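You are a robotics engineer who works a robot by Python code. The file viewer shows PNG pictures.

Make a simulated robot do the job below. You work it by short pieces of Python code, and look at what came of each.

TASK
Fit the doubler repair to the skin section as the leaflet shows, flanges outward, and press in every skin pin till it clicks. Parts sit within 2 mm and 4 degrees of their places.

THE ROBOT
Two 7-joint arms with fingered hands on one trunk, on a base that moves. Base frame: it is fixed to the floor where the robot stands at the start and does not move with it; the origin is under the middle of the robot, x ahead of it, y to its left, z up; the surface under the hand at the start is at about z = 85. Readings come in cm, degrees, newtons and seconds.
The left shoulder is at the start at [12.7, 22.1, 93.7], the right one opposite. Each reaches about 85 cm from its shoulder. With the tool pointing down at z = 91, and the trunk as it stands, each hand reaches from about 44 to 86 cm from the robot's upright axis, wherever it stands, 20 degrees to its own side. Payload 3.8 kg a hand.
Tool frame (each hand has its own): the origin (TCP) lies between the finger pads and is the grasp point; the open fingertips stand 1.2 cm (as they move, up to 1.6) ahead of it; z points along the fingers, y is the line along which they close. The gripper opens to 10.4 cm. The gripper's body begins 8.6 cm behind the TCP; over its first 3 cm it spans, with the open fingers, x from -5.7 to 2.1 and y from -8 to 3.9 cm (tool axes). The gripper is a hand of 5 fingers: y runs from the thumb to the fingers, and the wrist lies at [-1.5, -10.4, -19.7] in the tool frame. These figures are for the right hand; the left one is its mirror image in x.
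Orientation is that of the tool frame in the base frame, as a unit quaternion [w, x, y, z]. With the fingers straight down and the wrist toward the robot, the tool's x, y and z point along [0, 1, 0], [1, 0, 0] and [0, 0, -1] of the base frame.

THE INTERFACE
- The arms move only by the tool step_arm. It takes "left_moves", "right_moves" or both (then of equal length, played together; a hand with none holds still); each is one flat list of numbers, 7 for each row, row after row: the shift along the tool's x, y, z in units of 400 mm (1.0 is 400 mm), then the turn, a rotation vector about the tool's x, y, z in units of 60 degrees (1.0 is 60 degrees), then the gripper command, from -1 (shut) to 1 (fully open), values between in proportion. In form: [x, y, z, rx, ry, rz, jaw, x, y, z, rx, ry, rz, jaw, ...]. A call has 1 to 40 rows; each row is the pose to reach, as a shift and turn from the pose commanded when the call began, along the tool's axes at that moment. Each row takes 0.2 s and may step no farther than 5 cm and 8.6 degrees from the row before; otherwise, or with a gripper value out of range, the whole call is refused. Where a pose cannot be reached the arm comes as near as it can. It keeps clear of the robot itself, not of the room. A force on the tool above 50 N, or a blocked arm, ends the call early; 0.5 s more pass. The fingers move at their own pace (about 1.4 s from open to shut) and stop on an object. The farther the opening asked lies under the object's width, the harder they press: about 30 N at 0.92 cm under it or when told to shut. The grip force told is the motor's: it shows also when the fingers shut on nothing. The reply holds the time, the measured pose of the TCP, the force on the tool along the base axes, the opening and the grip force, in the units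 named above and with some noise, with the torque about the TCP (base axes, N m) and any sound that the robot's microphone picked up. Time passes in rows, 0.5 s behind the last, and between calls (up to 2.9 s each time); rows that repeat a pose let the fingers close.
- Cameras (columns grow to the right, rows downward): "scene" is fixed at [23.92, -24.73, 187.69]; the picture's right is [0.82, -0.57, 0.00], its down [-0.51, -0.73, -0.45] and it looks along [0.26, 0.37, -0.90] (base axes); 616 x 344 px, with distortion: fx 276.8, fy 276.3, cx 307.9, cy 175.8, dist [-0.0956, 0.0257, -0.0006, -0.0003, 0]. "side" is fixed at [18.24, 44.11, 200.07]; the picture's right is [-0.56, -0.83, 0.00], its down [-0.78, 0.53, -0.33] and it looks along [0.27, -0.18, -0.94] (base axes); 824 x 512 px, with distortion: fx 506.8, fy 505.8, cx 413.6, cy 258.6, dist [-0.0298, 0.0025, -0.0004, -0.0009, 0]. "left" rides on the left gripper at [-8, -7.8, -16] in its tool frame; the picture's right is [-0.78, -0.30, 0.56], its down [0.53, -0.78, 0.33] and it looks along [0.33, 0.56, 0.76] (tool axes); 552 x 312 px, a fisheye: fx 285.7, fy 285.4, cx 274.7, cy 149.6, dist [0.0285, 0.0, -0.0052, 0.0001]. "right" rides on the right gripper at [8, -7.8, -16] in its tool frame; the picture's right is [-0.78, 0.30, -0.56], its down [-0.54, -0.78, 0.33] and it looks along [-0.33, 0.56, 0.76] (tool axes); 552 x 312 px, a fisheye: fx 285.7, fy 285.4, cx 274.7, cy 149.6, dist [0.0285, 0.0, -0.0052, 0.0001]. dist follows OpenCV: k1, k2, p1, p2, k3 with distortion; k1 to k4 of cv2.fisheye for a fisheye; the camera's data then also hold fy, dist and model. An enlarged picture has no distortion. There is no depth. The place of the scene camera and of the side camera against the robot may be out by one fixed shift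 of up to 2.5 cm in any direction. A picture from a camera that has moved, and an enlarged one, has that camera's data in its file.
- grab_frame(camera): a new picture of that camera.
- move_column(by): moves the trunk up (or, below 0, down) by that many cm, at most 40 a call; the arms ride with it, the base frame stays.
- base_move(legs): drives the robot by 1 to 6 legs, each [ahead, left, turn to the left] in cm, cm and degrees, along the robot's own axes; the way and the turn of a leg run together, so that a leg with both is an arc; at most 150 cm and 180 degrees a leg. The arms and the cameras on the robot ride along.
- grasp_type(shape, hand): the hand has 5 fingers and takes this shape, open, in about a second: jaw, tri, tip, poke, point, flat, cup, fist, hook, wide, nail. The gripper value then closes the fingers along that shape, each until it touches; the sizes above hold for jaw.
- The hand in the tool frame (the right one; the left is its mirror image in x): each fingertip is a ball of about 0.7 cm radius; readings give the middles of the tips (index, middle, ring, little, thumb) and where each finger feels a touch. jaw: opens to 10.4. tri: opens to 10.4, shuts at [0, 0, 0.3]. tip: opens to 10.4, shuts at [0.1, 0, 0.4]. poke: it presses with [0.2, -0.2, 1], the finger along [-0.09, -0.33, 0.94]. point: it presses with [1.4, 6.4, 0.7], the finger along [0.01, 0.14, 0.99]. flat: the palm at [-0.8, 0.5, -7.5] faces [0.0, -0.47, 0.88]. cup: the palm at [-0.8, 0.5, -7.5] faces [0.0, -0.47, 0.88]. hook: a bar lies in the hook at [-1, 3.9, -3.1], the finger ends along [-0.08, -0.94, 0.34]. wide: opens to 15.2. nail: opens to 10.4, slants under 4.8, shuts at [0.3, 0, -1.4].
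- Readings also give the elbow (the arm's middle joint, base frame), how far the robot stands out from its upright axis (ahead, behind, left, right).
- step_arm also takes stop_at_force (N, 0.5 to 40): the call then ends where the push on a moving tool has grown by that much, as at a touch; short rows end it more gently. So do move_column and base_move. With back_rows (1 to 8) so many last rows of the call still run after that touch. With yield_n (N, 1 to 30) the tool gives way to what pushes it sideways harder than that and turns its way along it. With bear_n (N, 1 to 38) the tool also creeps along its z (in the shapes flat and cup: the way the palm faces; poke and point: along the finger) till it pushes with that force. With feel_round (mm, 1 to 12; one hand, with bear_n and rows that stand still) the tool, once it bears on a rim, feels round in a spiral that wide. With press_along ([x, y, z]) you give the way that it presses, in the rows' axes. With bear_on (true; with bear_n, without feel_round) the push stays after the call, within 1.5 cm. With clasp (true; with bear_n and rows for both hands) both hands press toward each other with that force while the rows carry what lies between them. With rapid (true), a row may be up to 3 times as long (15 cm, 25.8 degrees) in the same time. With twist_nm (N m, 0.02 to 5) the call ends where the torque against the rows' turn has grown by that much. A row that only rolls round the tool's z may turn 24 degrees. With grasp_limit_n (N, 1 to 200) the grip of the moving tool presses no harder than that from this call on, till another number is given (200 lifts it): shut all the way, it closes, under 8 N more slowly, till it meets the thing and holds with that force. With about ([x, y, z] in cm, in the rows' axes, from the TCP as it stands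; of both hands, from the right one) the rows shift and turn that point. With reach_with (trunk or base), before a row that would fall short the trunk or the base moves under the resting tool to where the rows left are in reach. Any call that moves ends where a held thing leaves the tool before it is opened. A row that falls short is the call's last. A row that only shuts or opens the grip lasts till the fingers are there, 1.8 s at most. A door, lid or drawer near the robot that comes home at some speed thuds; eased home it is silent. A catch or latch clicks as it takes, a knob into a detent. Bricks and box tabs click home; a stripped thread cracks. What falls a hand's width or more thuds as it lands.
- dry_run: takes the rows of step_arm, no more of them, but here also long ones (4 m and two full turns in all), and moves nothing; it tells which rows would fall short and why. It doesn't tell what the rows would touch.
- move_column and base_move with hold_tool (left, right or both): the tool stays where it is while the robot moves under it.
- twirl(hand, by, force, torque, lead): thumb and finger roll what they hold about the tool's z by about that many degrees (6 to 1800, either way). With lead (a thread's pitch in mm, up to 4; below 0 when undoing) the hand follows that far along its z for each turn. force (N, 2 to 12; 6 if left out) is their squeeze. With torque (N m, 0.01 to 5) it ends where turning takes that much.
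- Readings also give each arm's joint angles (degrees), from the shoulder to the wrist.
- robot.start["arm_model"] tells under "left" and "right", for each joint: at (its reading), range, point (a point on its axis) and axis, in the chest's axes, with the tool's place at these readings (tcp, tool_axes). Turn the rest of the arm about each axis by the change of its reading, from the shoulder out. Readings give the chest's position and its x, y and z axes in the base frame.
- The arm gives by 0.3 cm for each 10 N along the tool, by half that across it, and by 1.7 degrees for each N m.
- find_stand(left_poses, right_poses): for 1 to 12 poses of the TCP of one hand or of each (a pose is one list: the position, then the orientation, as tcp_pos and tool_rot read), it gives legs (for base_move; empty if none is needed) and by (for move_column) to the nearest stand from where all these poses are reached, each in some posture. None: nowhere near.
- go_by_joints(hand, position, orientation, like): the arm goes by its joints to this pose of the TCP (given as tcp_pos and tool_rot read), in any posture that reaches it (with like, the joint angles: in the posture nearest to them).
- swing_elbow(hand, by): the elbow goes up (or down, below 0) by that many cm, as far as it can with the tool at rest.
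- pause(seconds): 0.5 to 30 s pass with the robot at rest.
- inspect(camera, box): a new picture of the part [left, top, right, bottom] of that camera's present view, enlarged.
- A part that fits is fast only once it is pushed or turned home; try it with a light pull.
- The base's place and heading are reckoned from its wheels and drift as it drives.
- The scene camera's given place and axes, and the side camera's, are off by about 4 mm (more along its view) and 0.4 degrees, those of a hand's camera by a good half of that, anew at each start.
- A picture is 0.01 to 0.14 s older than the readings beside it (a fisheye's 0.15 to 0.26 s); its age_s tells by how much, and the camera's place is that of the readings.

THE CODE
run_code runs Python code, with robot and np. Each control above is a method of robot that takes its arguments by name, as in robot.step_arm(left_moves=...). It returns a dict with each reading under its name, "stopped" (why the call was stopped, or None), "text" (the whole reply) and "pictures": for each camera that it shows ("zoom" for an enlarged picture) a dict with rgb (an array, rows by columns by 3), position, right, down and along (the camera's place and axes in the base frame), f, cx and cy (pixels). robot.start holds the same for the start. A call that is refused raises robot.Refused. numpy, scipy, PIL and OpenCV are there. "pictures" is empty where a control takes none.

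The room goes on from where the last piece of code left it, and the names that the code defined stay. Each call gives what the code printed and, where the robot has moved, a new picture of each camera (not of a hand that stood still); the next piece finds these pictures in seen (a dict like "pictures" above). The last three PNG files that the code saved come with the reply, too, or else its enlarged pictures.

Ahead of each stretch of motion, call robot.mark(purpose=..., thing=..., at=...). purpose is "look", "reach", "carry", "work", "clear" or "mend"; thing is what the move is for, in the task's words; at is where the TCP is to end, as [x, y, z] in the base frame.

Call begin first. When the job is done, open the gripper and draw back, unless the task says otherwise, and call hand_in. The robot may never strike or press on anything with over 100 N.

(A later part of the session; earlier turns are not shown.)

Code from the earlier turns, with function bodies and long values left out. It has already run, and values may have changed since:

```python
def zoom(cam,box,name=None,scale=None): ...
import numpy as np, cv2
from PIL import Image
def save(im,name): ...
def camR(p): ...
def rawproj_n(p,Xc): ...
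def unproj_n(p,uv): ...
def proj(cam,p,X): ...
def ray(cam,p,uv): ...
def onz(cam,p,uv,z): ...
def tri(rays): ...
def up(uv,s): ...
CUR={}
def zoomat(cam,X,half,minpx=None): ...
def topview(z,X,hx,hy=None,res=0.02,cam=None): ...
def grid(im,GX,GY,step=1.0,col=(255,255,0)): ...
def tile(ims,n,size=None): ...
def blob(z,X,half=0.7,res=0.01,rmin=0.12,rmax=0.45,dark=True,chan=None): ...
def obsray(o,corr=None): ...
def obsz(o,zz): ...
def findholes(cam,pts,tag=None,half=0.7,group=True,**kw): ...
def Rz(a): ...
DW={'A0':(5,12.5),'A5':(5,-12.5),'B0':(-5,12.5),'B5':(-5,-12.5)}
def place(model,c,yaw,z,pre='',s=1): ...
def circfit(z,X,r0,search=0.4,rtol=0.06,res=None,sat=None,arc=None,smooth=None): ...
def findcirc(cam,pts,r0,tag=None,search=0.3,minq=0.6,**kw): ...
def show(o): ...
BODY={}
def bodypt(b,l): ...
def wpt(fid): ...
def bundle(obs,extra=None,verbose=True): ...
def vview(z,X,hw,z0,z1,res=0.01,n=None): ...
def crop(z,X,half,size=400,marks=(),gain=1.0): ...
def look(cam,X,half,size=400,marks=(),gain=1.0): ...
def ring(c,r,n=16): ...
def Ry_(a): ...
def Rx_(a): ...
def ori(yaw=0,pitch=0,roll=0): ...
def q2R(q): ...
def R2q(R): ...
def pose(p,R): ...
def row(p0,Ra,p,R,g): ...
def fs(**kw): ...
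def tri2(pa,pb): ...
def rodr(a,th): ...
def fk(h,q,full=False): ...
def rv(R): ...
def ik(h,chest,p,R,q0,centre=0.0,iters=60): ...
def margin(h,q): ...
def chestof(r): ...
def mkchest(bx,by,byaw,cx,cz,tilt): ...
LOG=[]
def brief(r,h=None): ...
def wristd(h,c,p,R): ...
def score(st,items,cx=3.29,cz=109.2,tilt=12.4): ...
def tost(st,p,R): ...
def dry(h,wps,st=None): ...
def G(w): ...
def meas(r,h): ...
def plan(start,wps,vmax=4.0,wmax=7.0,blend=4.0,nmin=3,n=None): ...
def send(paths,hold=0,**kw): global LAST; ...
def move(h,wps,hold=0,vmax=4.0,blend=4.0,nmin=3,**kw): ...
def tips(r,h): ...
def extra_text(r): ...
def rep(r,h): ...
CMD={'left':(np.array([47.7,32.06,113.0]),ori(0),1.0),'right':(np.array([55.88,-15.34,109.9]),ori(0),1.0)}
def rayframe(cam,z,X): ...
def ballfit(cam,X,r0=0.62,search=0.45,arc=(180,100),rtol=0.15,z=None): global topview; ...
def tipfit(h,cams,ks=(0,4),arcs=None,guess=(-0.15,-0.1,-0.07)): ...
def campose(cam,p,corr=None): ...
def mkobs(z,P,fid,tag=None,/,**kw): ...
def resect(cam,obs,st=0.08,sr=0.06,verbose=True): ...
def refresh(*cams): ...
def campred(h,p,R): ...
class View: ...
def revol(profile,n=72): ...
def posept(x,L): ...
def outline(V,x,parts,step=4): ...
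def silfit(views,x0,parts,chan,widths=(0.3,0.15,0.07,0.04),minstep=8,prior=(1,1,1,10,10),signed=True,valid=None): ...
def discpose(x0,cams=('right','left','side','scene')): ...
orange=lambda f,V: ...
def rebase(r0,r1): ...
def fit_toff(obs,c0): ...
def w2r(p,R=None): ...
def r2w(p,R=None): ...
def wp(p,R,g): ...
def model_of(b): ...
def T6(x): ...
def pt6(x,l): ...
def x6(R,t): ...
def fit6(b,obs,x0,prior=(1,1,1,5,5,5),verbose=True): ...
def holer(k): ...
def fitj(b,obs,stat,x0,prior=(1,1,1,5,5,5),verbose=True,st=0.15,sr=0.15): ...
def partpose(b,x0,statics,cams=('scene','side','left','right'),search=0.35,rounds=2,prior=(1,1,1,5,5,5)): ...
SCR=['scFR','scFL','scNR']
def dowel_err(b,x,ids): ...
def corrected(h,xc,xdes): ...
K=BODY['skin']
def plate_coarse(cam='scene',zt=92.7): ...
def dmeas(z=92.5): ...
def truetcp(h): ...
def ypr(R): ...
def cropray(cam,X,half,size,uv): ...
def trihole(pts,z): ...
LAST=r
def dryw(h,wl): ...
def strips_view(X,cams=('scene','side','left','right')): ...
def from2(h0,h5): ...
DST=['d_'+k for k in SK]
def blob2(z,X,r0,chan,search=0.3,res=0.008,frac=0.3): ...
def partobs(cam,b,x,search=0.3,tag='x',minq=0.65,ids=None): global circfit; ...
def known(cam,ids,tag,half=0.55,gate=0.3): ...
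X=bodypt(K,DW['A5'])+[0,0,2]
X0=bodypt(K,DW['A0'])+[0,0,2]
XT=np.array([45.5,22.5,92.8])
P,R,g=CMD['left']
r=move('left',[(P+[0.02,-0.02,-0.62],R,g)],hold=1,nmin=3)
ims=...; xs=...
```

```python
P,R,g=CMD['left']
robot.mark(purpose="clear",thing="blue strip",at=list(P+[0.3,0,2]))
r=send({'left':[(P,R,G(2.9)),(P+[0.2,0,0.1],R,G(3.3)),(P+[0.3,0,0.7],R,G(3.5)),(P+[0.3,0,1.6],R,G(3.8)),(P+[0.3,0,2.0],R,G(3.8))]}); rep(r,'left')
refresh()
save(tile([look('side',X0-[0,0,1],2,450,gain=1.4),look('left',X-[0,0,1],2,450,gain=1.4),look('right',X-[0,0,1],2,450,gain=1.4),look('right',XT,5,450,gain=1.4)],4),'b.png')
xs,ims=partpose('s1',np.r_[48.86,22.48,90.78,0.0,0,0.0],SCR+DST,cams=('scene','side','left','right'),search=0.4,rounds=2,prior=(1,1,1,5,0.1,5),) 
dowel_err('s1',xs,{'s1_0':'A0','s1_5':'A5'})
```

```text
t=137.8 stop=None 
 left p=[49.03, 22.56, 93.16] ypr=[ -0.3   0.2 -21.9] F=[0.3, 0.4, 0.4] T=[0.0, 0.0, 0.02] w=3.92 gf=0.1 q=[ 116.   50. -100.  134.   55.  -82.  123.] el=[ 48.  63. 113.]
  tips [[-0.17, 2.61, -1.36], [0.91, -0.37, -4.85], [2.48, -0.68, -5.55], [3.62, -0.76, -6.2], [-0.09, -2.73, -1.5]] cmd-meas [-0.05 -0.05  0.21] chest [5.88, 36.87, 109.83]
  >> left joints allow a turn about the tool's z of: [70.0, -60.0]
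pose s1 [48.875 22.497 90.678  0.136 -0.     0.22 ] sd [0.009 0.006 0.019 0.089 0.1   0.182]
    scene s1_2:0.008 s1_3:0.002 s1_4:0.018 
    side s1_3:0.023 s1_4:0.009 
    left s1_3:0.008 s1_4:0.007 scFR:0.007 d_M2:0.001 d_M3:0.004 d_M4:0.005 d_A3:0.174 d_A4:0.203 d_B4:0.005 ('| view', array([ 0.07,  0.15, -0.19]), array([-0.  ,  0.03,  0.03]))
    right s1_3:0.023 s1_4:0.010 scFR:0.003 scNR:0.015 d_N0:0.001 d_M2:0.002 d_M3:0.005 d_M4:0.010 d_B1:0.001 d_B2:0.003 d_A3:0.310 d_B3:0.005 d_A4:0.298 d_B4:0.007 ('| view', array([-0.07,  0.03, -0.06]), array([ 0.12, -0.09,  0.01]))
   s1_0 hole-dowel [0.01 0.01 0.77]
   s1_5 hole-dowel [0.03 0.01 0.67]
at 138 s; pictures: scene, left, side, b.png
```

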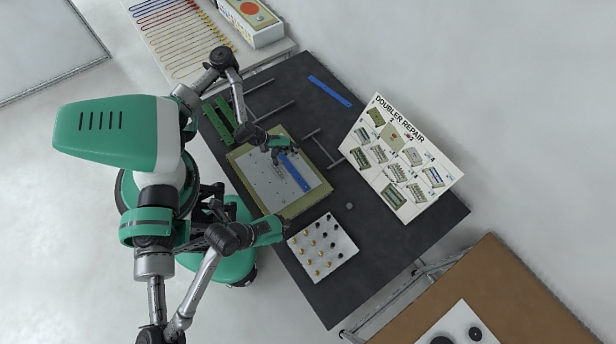

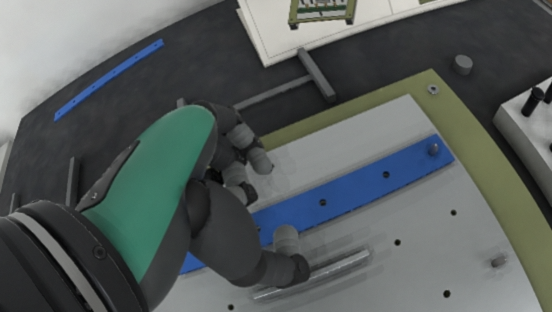

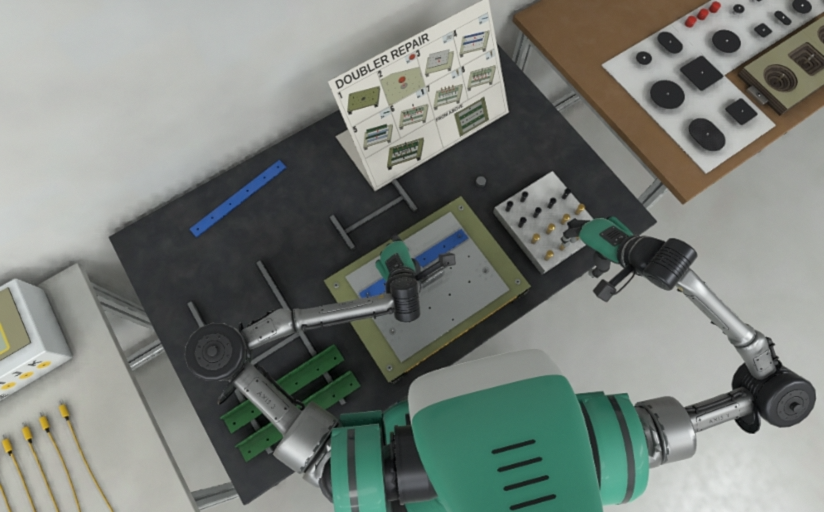

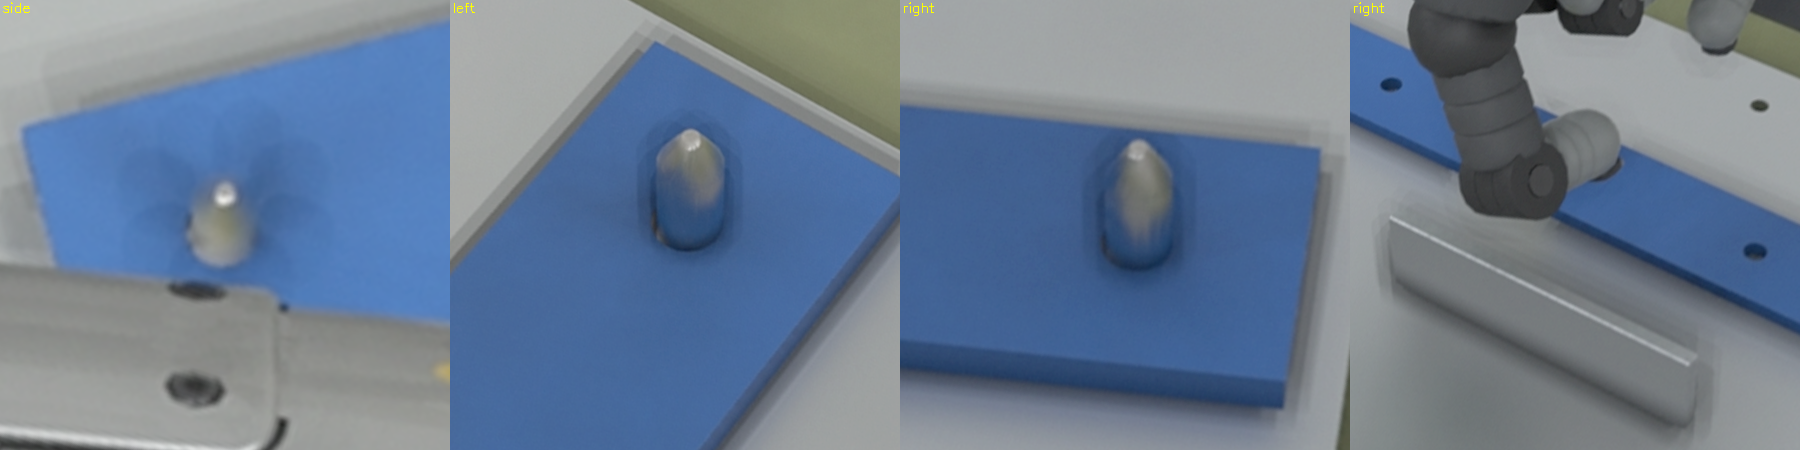

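```python
BODY['s1']=np.r_[bodypt(K,(5,0,0))[:2],K[2]+0.74,K[3]]
DST=[k for k in DST if k[2]!='A']
for c in('left','right'):
    o,_=known(c,SCR+DST+['s1_2','s1_3','s1_4'],'x',half=0.7,gate=0.45); resect(c,o,st=0.2,sr=0.12)
p,R=truetcp('left'); T=np.array(LAST['left_fingertips'])@R.T+p; ims=[]
for k,arc in((0,(220,80)),(4,(-60,80))):
    rs=[]
    for c in ['left','scene','right']:
        b,im=ballfit(c,T[k]-[0.1,0,0.2],r0=0.68 if k==0 else 0.76,search=0.35,rtol=0.03,arc=(150,75) if k==0 else (-60,70)); ims.append(im)
        if b: rs.append(b[0]); print(c,round(b[1],3),round(b[2],2))
    Xb,e=tri(rs); print(k,Xb,np.round(e,2),'bias in tool',(Xb-T[k])@R,'world',Xb-T[k])
save(tile(ims,3,300),'a.png')
```

```text
resect left 5 dt(world) [ 0.062  0.134 -0.189] dr [0.028 0.007 0.024] res med 0.002 max 0.003
resect right 12 dt(world) [-0.065  0.05  -0.052] dr [ 0.092 -0.089  0.009] res med 0.005 max 0.022
left 0.697 0.89
scene 0.673 0.78
Traceback (most recent call last):
  File "code86", line 10, in <module>
    b,im=ballfit(c,T[k]-[0.1,0,0.2],r0=0.68 if k==0 else 0.76,search=0.35,rtol=0.03,arc=(150,75) if k==0 else (-60,70)); ims.append(im)
         ~~~~~~~^^^^^^^^^^^^^^^^^^^^^^^^^^^^^^^^^^^^^^^^^^^^^^^^^^^^^^^^^^^^^^^^^^^^^^^^^^^^^^^^^^^^^^^^^^^^^^^^^^^^^^^
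TypeError: 'NoneType' object is not subscriptable
at 138 s; pictures: 2329_zoom.png, 2330_zoom.png, 2331_zoom.png
```

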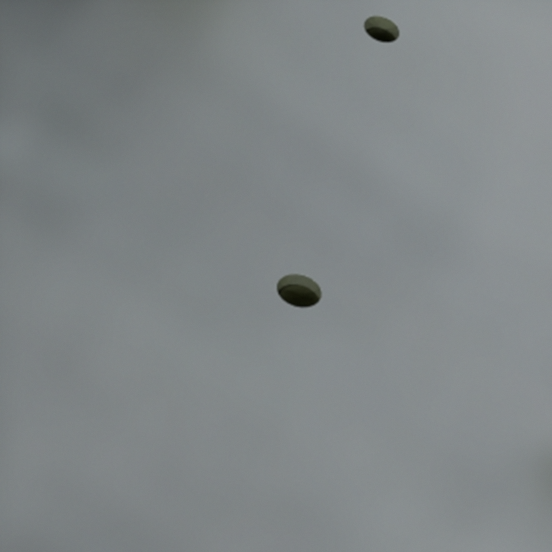

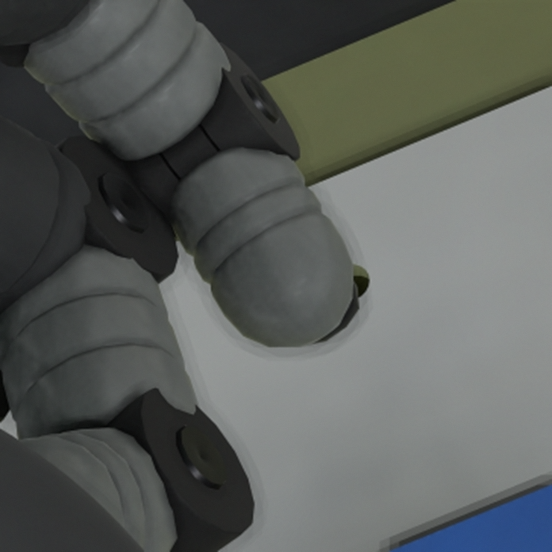

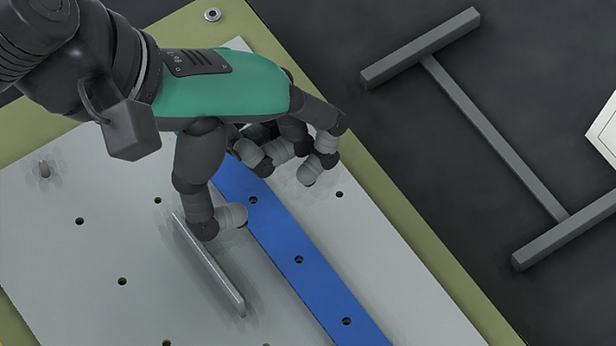

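```python
import inspect as _i, os
refresh()
save(np.array(Image.fromarray(CUR['side']['rgb']).resize((1236,768),Image.BICUBIC)),'a.png')
save(np.array(Image.fromarray(CUR['scene']['rgb']).resize((1232,688),Image.BICUBIC)),'b.png')
save(tile([CUR['left']['rgb'],CUR['right']['rgb']],2),'c.png')
print({k:np.round(v,2).tolist() for k,v in BODY.items()})
print(CMD['left'][0],CMD['left'][2],CMD['right'][0],CMD['right'][2])
print({k:v for k,v in LAST.items() if k not in('text','pictures')})
print(model_of('s2'),model_of('g1'))
import types
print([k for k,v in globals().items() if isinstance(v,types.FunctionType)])
```

```text
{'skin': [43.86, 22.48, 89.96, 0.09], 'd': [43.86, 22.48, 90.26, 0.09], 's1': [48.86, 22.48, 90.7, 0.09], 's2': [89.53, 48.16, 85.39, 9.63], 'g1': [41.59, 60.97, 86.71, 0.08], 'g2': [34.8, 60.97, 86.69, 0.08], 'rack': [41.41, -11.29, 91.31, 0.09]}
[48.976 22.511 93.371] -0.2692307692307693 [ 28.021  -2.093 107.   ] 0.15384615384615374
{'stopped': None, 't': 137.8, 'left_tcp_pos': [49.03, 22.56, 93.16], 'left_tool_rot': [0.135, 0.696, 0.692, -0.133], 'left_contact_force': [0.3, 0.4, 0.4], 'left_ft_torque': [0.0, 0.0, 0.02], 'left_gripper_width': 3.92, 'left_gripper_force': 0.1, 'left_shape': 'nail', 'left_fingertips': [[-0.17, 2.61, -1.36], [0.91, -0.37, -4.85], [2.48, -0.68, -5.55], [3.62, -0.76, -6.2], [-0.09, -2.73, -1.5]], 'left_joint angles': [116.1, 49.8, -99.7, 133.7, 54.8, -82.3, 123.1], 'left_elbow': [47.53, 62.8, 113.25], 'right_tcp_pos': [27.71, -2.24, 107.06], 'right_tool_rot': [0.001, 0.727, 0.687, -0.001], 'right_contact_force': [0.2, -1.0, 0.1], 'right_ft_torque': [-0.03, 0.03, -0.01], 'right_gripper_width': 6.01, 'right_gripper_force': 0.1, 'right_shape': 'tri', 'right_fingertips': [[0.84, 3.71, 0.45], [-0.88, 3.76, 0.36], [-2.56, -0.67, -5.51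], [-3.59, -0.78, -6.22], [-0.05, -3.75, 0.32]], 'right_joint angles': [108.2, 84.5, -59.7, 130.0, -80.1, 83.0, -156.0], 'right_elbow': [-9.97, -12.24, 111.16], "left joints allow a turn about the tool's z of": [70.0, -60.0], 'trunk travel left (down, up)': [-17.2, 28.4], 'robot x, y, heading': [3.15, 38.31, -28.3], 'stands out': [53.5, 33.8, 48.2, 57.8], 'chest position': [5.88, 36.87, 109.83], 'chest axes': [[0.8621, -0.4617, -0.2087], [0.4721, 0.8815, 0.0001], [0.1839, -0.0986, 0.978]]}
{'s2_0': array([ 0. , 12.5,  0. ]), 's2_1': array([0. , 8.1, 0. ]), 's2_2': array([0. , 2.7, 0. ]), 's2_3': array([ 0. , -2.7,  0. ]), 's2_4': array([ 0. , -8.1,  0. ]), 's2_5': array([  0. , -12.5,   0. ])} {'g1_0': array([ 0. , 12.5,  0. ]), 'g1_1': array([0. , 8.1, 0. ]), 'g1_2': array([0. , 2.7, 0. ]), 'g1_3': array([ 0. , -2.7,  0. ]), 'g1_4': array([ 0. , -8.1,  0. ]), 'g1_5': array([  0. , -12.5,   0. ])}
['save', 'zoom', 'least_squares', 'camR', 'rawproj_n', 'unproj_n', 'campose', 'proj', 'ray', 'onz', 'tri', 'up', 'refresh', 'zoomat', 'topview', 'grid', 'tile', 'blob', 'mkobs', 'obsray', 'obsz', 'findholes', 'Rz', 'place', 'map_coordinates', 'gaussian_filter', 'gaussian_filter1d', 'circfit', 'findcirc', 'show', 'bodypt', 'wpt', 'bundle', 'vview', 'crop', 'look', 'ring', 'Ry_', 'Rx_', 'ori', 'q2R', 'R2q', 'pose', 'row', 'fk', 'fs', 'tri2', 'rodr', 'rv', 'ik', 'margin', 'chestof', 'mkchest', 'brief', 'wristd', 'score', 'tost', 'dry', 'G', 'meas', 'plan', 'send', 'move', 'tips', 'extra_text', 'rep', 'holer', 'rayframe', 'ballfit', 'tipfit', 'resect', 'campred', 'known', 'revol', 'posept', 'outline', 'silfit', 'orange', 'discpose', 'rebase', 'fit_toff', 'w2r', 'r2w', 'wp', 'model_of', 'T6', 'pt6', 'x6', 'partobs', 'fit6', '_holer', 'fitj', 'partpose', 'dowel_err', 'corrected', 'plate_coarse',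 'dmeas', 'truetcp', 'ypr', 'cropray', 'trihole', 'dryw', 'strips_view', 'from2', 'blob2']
at 138 s; pictures: a.png, b.png, c.png
```

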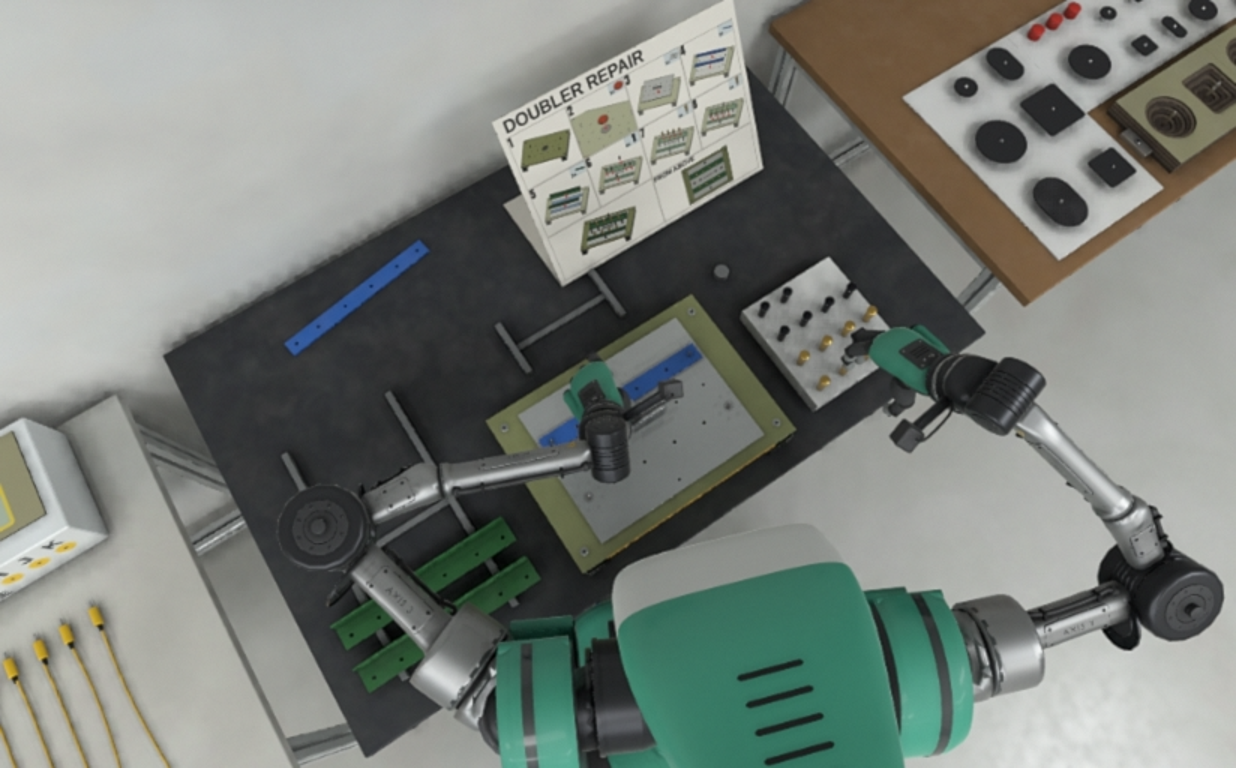

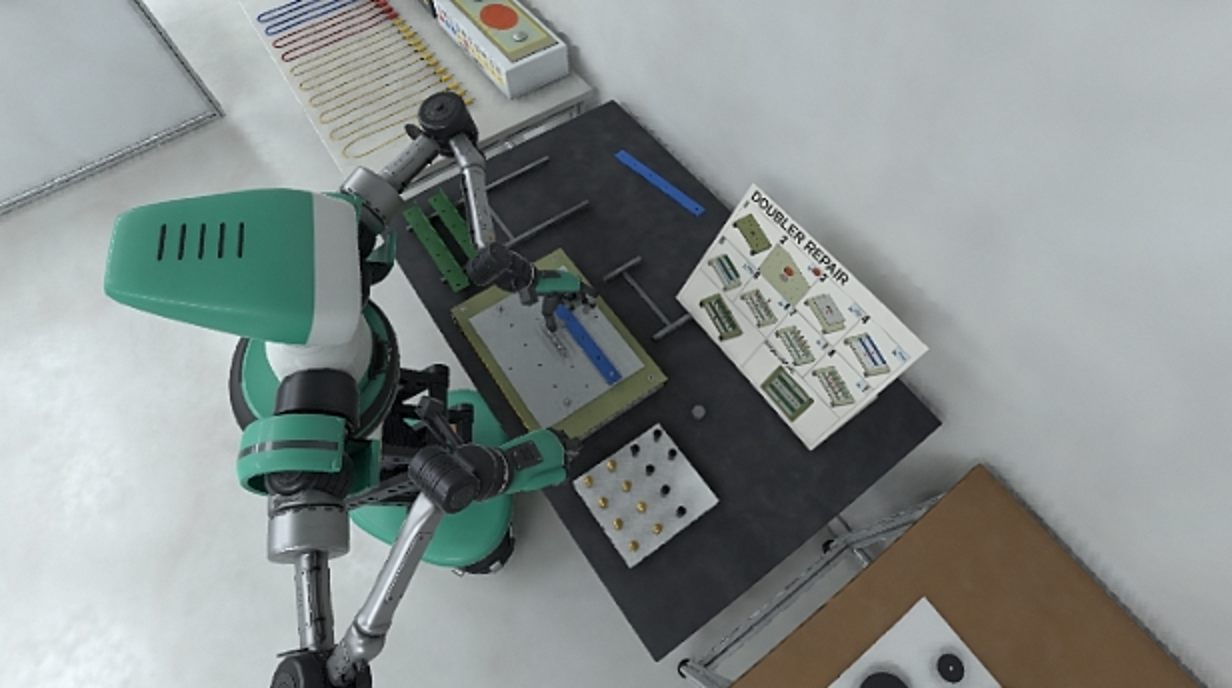

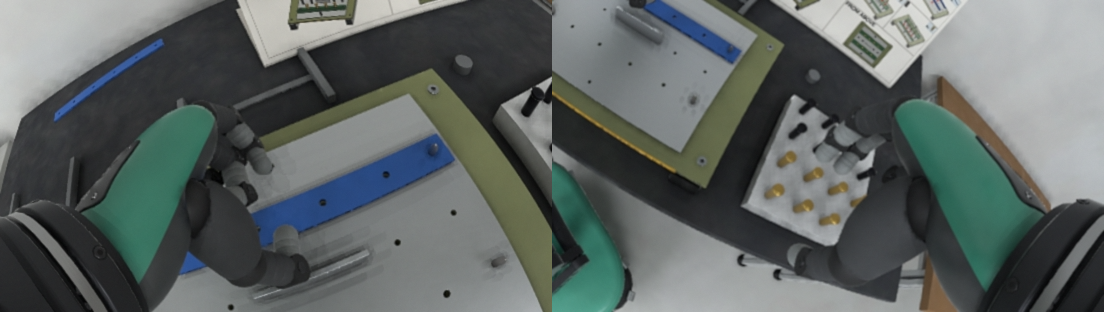

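```python
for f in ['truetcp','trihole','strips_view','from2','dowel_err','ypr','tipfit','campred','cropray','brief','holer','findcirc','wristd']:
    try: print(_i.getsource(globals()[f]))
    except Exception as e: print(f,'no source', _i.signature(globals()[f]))
for i,r in enumerate(LOG[-24:]):
    p,R=meas(r,'left'); print(i,r['t'],p,np.round(ypr(R),1),r['left_shape'],r['left_gripper_width'],r['left_gripper_force'],r['left_contact_force'],r['stopped'])
```

```text
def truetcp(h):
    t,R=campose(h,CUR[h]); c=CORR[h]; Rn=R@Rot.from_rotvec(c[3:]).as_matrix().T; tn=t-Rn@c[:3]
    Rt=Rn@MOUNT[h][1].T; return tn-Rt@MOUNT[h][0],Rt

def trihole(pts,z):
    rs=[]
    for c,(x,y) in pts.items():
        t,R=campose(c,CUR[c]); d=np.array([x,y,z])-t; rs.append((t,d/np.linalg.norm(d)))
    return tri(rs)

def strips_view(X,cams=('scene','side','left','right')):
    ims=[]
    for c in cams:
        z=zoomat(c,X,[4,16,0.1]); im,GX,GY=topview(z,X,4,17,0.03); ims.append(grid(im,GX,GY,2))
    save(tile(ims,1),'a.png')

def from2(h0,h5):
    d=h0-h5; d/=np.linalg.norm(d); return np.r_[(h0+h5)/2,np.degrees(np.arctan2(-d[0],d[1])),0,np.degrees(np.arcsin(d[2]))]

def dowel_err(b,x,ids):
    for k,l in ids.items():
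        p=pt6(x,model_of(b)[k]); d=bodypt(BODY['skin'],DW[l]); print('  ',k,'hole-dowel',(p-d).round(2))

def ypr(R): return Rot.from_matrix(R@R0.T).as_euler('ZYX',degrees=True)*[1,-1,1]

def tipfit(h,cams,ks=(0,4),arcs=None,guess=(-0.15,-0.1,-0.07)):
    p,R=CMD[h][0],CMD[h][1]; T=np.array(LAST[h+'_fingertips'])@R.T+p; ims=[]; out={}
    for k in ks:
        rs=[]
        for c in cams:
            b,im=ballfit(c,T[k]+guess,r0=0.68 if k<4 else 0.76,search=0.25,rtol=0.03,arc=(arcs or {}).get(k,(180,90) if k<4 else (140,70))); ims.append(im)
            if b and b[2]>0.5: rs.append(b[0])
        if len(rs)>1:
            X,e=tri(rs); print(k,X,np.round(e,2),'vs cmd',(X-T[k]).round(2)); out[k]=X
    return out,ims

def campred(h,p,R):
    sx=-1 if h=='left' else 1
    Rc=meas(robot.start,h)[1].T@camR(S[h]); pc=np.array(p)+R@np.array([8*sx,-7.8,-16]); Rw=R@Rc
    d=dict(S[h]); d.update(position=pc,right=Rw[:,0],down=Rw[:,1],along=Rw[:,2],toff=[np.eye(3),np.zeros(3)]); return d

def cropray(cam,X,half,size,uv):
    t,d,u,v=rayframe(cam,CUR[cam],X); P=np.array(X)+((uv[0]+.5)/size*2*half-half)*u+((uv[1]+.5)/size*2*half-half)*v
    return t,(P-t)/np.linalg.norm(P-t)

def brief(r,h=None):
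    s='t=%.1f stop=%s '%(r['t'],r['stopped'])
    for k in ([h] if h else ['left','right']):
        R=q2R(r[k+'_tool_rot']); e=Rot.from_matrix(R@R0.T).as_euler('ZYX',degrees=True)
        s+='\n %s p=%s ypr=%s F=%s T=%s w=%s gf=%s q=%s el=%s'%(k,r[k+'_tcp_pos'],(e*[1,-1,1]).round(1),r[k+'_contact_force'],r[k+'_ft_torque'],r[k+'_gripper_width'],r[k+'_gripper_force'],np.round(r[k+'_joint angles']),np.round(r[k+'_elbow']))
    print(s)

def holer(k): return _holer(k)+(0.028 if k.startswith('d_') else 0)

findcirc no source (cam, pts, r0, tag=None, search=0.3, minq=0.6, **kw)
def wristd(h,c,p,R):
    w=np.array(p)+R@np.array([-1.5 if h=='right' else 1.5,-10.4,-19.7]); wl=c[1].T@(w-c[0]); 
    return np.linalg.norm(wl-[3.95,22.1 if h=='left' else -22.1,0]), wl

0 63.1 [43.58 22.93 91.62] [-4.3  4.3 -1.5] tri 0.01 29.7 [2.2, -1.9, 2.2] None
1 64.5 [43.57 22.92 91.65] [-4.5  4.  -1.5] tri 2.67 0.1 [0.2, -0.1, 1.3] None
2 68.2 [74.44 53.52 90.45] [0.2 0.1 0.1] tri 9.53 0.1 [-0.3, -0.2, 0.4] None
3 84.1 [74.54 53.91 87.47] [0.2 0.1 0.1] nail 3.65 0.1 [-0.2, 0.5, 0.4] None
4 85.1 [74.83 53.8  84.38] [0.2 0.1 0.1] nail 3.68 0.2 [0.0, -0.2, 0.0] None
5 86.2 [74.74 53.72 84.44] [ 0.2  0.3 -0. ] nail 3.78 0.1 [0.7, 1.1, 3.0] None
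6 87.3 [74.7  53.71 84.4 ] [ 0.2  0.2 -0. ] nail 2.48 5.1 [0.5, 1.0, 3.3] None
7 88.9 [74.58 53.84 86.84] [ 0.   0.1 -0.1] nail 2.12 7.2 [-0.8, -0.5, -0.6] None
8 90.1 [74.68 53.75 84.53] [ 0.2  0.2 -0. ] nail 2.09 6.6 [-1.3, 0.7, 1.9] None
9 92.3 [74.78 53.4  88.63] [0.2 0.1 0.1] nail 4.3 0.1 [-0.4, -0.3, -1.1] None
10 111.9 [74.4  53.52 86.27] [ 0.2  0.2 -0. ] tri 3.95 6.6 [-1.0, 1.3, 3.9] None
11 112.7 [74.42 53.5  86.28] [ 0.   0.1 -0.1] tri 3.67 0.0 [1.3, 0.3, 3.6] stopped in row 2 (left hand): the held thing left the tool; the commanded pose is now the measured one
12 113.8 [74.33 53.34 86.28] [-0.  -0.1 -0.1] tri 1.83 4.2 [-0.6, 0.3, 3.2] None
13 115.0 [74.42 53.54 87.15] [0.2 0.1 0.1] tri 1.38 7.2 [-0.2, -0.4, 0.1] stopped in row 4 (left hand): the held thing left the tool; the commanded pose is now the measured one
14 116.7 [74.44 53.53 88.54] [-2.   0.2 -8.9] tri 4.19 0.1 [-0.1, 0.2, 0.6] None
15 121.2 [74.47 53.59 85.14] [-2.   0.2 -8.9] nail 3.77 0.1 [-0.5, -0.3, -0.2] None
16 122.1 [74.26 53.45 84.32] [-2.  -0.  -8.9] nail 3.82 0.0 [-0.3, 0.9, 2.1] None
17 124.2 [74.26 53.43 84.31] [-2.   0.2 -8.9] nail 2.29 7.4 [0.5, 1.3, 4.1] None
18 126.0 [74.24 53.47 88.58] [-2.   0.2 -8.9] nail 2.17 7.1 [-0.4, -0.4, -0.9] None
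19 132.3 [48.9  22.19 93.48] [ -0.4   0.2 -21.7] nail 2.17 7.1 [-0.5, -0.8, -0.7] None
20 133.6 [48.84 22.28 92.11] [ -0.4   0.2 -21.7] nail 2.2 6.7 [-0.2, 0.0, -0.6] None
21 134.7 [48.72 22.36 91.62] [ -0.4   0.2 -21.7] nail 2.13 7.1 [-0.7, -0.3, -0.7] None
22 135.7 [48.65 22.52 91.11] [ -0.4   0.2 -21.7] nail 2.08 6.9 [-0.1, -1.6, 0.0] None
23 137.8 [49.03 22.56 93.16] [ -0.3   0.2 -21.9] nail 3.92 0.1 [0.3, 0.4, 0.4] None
at 138 s; pictures: none, as the robot has not moved
```

```python
s2=BODY['s2'].copy(); Rg=ori(s2[3]-1.0,0,-4)
def tcp_for(Xw,Ltool,R): return np.array(Xw,float)-R@np.array(Ltool,float)
pg=tcp_for([s2[0],s2[1],84.87],[0.13,-0.05,-0.75],Rg); print(pg)
g=G(3.9)
p0,R0c,_=CMD['left']
wl=[(p0+[0.5,1.0,4.5],ori(0,0,-19),g),wp([72,41,97],ori(6,0,-8),g),wp(pg+[-0.5,-0.3,7.5],Rg,g),wp(pg+[-0.05,-0.2,2.4],Rg,g)]
print(dryw('left',wl+[wp(pg,Rg,g)]))
c=chestof(LAST); q=np.array(LAST['left_joint angles'])
for p,R,_g in wl+[wp(pg,Rg,g)]:
    q,err,pts=ik('left',c,p,R,q,centre=20); print(q.round(),round(err,2),margin('left',q).min().round(1),pts[3].round(),pts[5].round())
```

```text
[89.606 47.991 84.131]
['every row is in reach', 'left fingertips at the last pose, as now bent (base frame): [[91.9, 48.7, 85.4], [88.8, 49.6, 88.7], [88.2, 51.1, 89.3], [88.0, 52.2, 89.9], [86.7, 48.0, 85.5]]']
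[114.  50. -88. 132.  62. -90. 115.] 0.0 12.4 [ 47.  63. 113.] [ 39.  31. 116.]
[100.  69. -76. 104.  61. -82.  70.] 0.0 33.5 [ 44.  72. 109.] [ 61.  44. 116.]
[ 93.  48. -67.  50.  55. -67.  41.] 0.0 47.9 [ 48.  62. 107.] [ 78.  49. 111.]
[ 87.  46. -62.  48.  52. -63.  40.] 0.0 45.6 [ 48.  61. 104.] [ 79.  49. 106.]
[ 83.  45. -59.  46.  49. -61.  40.] 0.0 44.4 [ 48.  61. 103.] [ 79.  50. 104.]
at 138 s; pictures: scene, side
```

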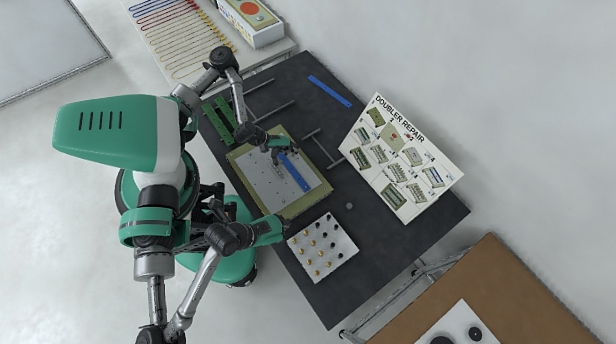

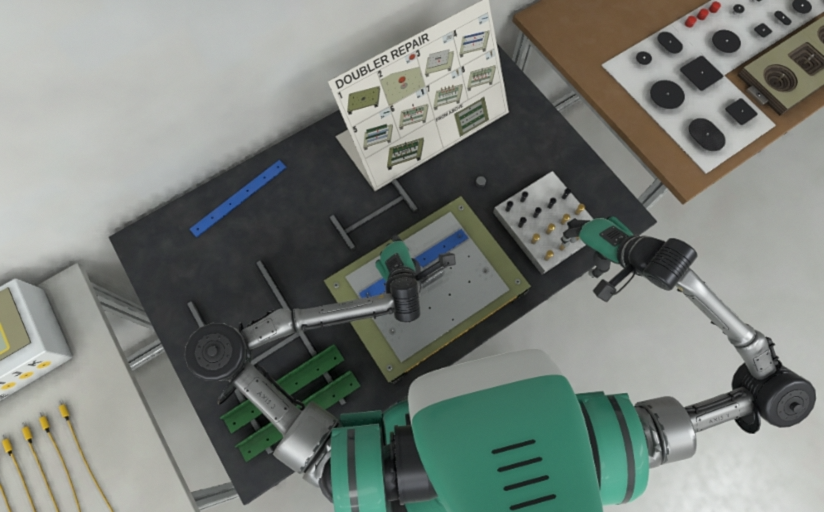

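```python
xs2,ims=partpose('s2',np.r_[BODY['s2'],0,0],[],cams=('scene','side'),prior=(1,1,0.02,5,0.1,0.1))
print(xs2)
Rg=ori(xs2[3]-0.6,0,-4); pg=tcp_for([xs2[0],xs2[1],84.87],[0.13,-0.05,-0.75],Rg)
wl=[(p0+[0.5,1.0,4.5],ori(0,0,-19),g),wp([72,41,97],ori(6,0,-8),g),wp(pg+[-0.5,-0.3,7.5],Rg,g),wp(pg+[-0.05,-0.2,2.2],Rg,g)]
robot.mark(purpose='reach',thing='second blue strip',at=[float(v) for v in w2r(pg)])
r=move('left',wl,hold=1,vmax=4.0); rep(r,'left')
```

```text
pose s2 [89.521 48.165 85.395  9.59   0.    -0.101] sd [0.007 0.005 0.01  0.042 0.1   0.055]
    scene s2_0:0.008 s2_1:0.002 s2_2:0.004 s2_3:0.012 s2_4:0.011 s2_5:0.016 
    side s2_0:0.006 s2_1:0.002 s2_2:0.003 s2_3:0.006 s2_4:0.010 s2_5:0.006 
[89.521 48.165 85.395  9.59   0.    -0.101]
t=141.9 stop=None 
 left p=[89.36, 48.11, 86.36] ypr=[ 9.2  0.  -3.9] F=[-0.3, -0.1, -0.1] T=[-0.01, 0.01, 0.01] w=3.81 gf=0.0 q=[ 105.   48. -102.   48.   75.  -53.   47.] el=[ 48.  62. 109.]
  tips [[-0.25, 2.7, -1.4], [0.91, -0.37, -4.85], [2.48, -0.68, -5.55], [3.62, -0.76, -6.2], [-0.09, -2.73, -1.5]] cmd-meas [-0.04  0.07 -0.03] chest [5.96, 36.94, 109.56]
  >> left joints allow a turn about the tool's z of: [40.0, -30.0]
at 142 s; pictures: scene, left, side, 2343_zoom.png, 2344_zoom.png, 2345_zoom.png
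```

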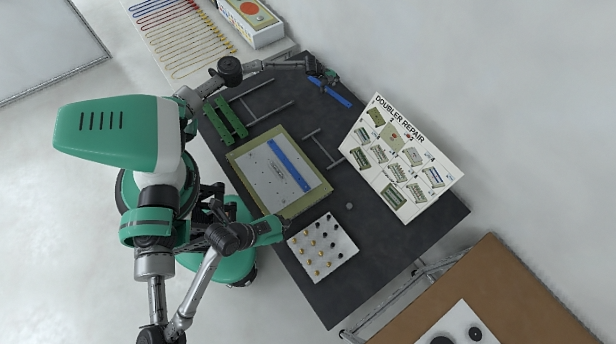

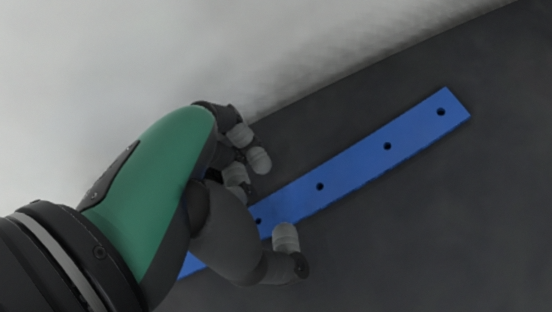

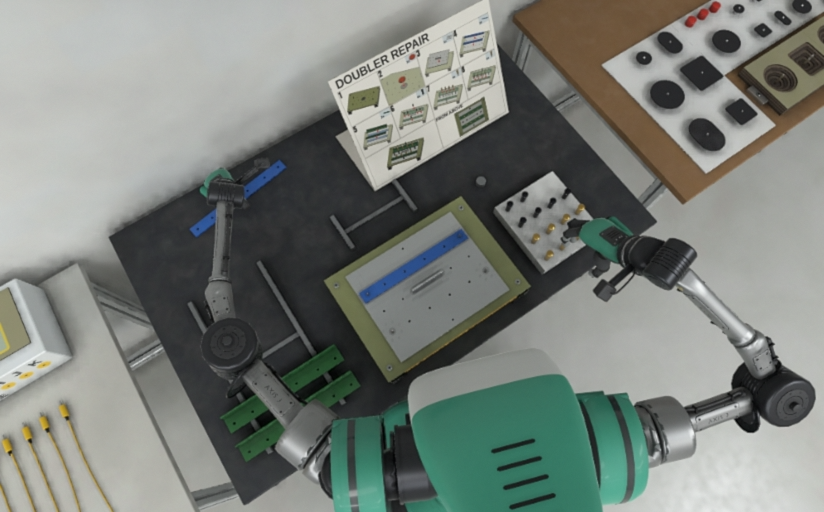

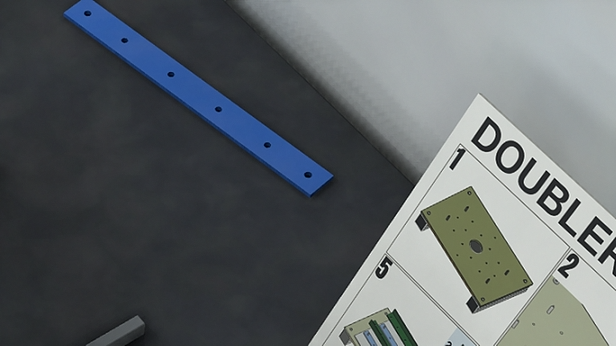

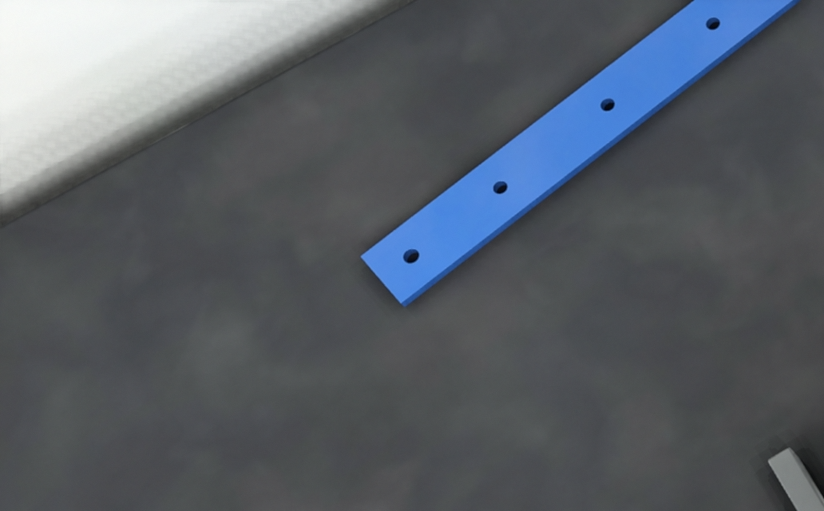

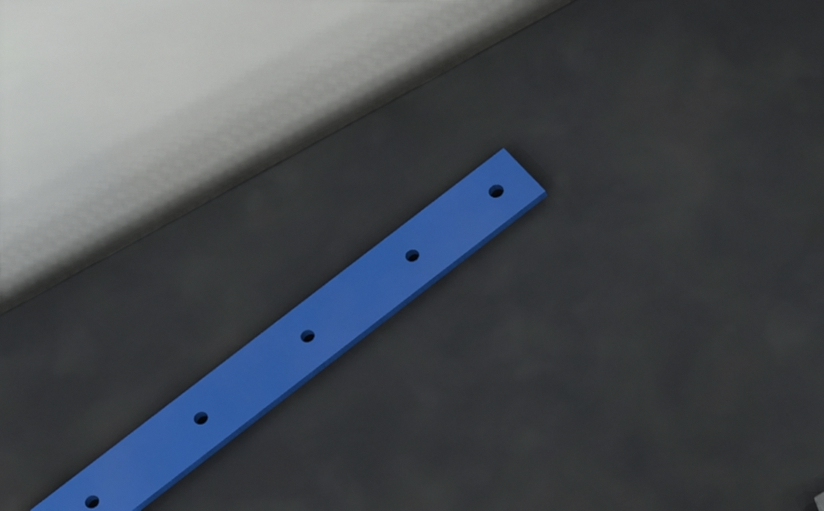

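```python
refresh()
BODY['s2']=xs2[:4].copy()
o,ims=partobs('left','s2',xs2,search=0.4)
resect('left',o,st=0.2,sr=0.15)
pt,Rt=truetcp('left'); print('true',pt,ypr(Rt),'cmd',r2w(CMD['left'][0]),'diff',pt-r2w(CMD['left'][0]))
print('CoM (bench level) in tool, after a pure descent:',Rt.T@(np.array([xs2[0],xs2[1],84.87])-(pt-[0,0,pt[2]-pg[2]])))
save(tile(ims,6,200),'a.png')
save(tile([look('left',pt+[0,0,0],4,600),look('scene',pt,4,600)],2),'b.png')
```

```text
resect left 3 dt(world) [-0.056  0.177  0.15 ] dr [ 0.008 -0.006  0.061] res med 0.002 max 0.003
true [89.586 48.124 86.494] [ 8.98  -0.047 -3.832] cmd [89.549 47.793 86.331] diff [0.036 0.332 0.163]
CoM (bench level) in tool, after a pure descent: [ 0.    -0.058 -0.741]
at 142 s; pictures: a.png, b.png
```

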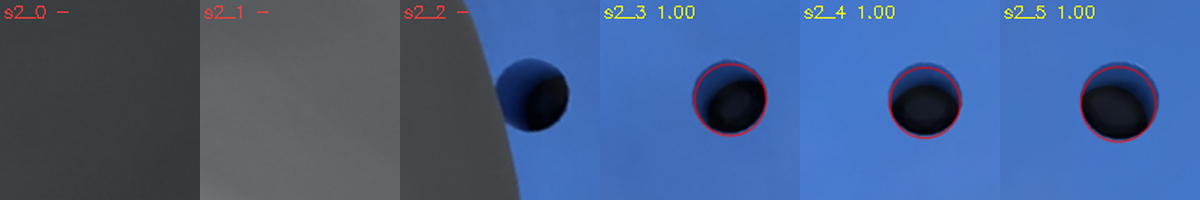

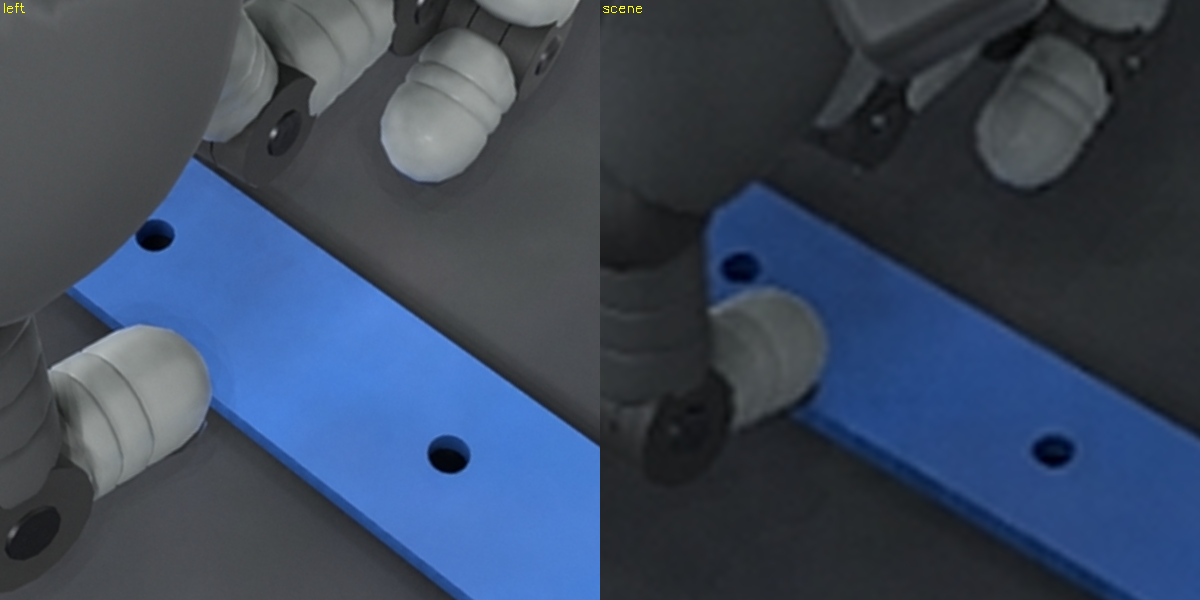

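```python
p,R,g=CMD['left']; u=Rz(9.6)@np.array([0,1.,0])
pd=p-0.10*u+[0.06,0,0]; pd[2]=84.8
r=move('left',[(pd,R,g)],vmax=1.0); rep(r,'left')
r=send({'left':[CMD['left']]*4},bear_n=3); rep(r,'left')
p,R,_=CMD['left']
r=send({'left':[(p,R,-1.0)]*6},bear_n=3,grasp_limit_n=7); rep(r,'left')
```

```text
t=142.7 stop=None 
 left p=[89.41, 48.11, 84.57] ypr=[ 9.3 -0.2 -3.9] F=[-0.1, -1.3, 0.5] T=[-0.01, -0.02, 0.0] w=3.81 gf=0.0 q=[ 103.   47. -102.   47.   75.  -51.   47.] el=[ 48.  61. 109.]
  tips [[-0.25, 2.7, -1.4], [0.91, -0.37, -4.85], [2.48, -0.68, -5.55], [3.62, -0.76, -6.2], [-0.09, -2.73, -1.5]] cmd-meas [-0.02 -0.03  0.23] chest [5.97, 36.93, 109.56]
  >> left joints allow a turn about the tool's z of: [40.0, -30.0]
t=143.7 stop=None 
 left p=[89.54, 48.1, 84.25] ypr=[ 9.2  0.1 -4. ] F=[0.1, 0.3, 1.6] T=[-0.05, -0.02, 0.04] w=3.87 gf=0.0 q=[ 102.   47. -102.   46.   75.  -51.   47.] el=[ 48.  61. 108.]
  tips [[-0.25, 2.7, -1.4], [0.91, -0.37, -4.85], [2.48, -0.68, -5.55], [3.62, -0.76, -6.2], [-0.09, -2.73, -1.5]] cmd-meas [0. 0. 0.] chest [5.94, 36.94, 109.57]
  >> left_mean force: [-0.22, 0.16, 0.12] | left_touch: [[-0.51, 2.35, -0.6], -, -, -, -] | right_mean force: [0.07, 0.45, 0.04] | left joints allow a turn about the tool's z of: [40.0, -30.0]
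t=145.6 stop=None 
 left p=[89.35, 47.94, 84.26] ypr=[ 9.2  0.1 -4. ] F=[-0.7, 0.1, 4.3] T=[-0.04, 0.02, -0.01] w=2.35 gf=7.0 q=[ 102.   47. -102.   46.   75.  -51.   48.] el=[ 48.  61. 108.]
  tips [[-0.12, 1.77, -1.47], [0.89, -0.44, -5.43], [2.43, -0.71, -6.27], [3.66, -0.73, -6.66], [-0.17, -1.98, -1.44]] cmd-meas [0. 0. 0.] chest [5.83, 36.89, 109.53]
  >> left_mean force: [-0.33, -0.12, 2.99] | left_touch: [[0.04, 1.41, -0.96], -, -, -, [0.03, -1.44, -0.94]] | right_mean force: [-0.08, 0.03, -0.23] | left joints allow a turn about the tool's z of: [40.0, -30.0]
at 146 s; pictures: scene, left, side
```

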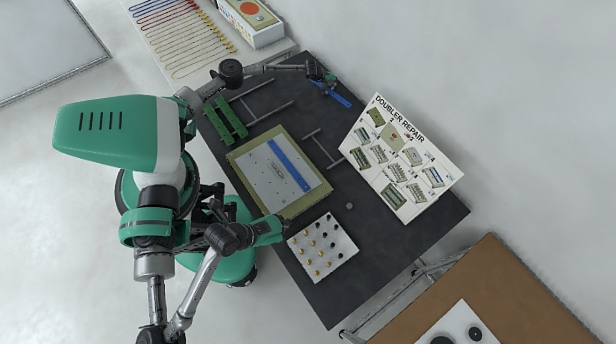

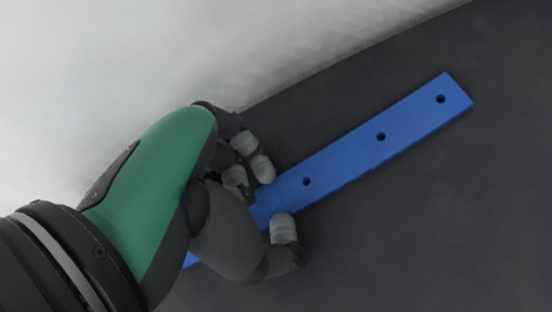

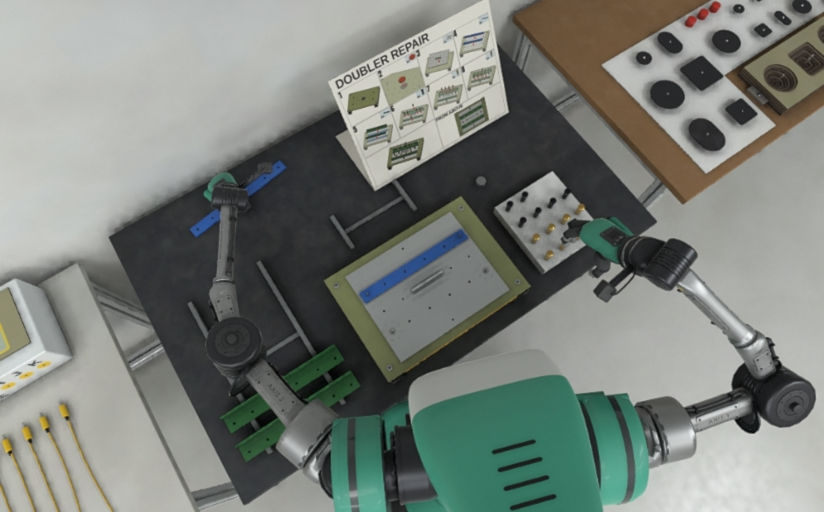

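```python
refresh()
x,ims=partpose('s2',xs2,[],cams=('scene','side','left'),prior=(1,1,0.05,5,0.1,0.3))
pt,Rt=truetcp('left'); print('true',pt,ypr(Rt),'cmd',r2w(CMD['left'][0]),'diff',pt-r2w(CMD['left'][0]))
print('CoM in tool',Rt.T@(x[:3]-[0,0,0.22]-pt))
save(tile([look('left',pt+[0,0,0.8],3,600),look('scene',pt+[0,0,0.8],3,600)],2),'b.png')
```

```text
pose s2 [89.419 48.16  85.402  9.436  0.     0.029] sd [0.015 0.007 0.024 0.096 0.1   0.148]
    scene s2_3:0.005 s2_4:0.010 s2_5:0.010 
    side s2_0:0.001 s2_1:0.002 s2_4:0.005 s2_5:0.005 
    left s2_3:0.004 s2_4:0.003 s2_5:0.001 ('| view', array([0.03, 0.2 , 0.09]), array([ 0.08, -0.01, -0.02]))
true [89.692 48.012 84.392] [ 8.953  0.118 -3.915] cmd [89.583 47.553 84.26 ] diff [0.108 0.46  0.132]
CoM in tool [ 0.134 -0.245 -0.801]
at 146 s; pictures: b.png
```

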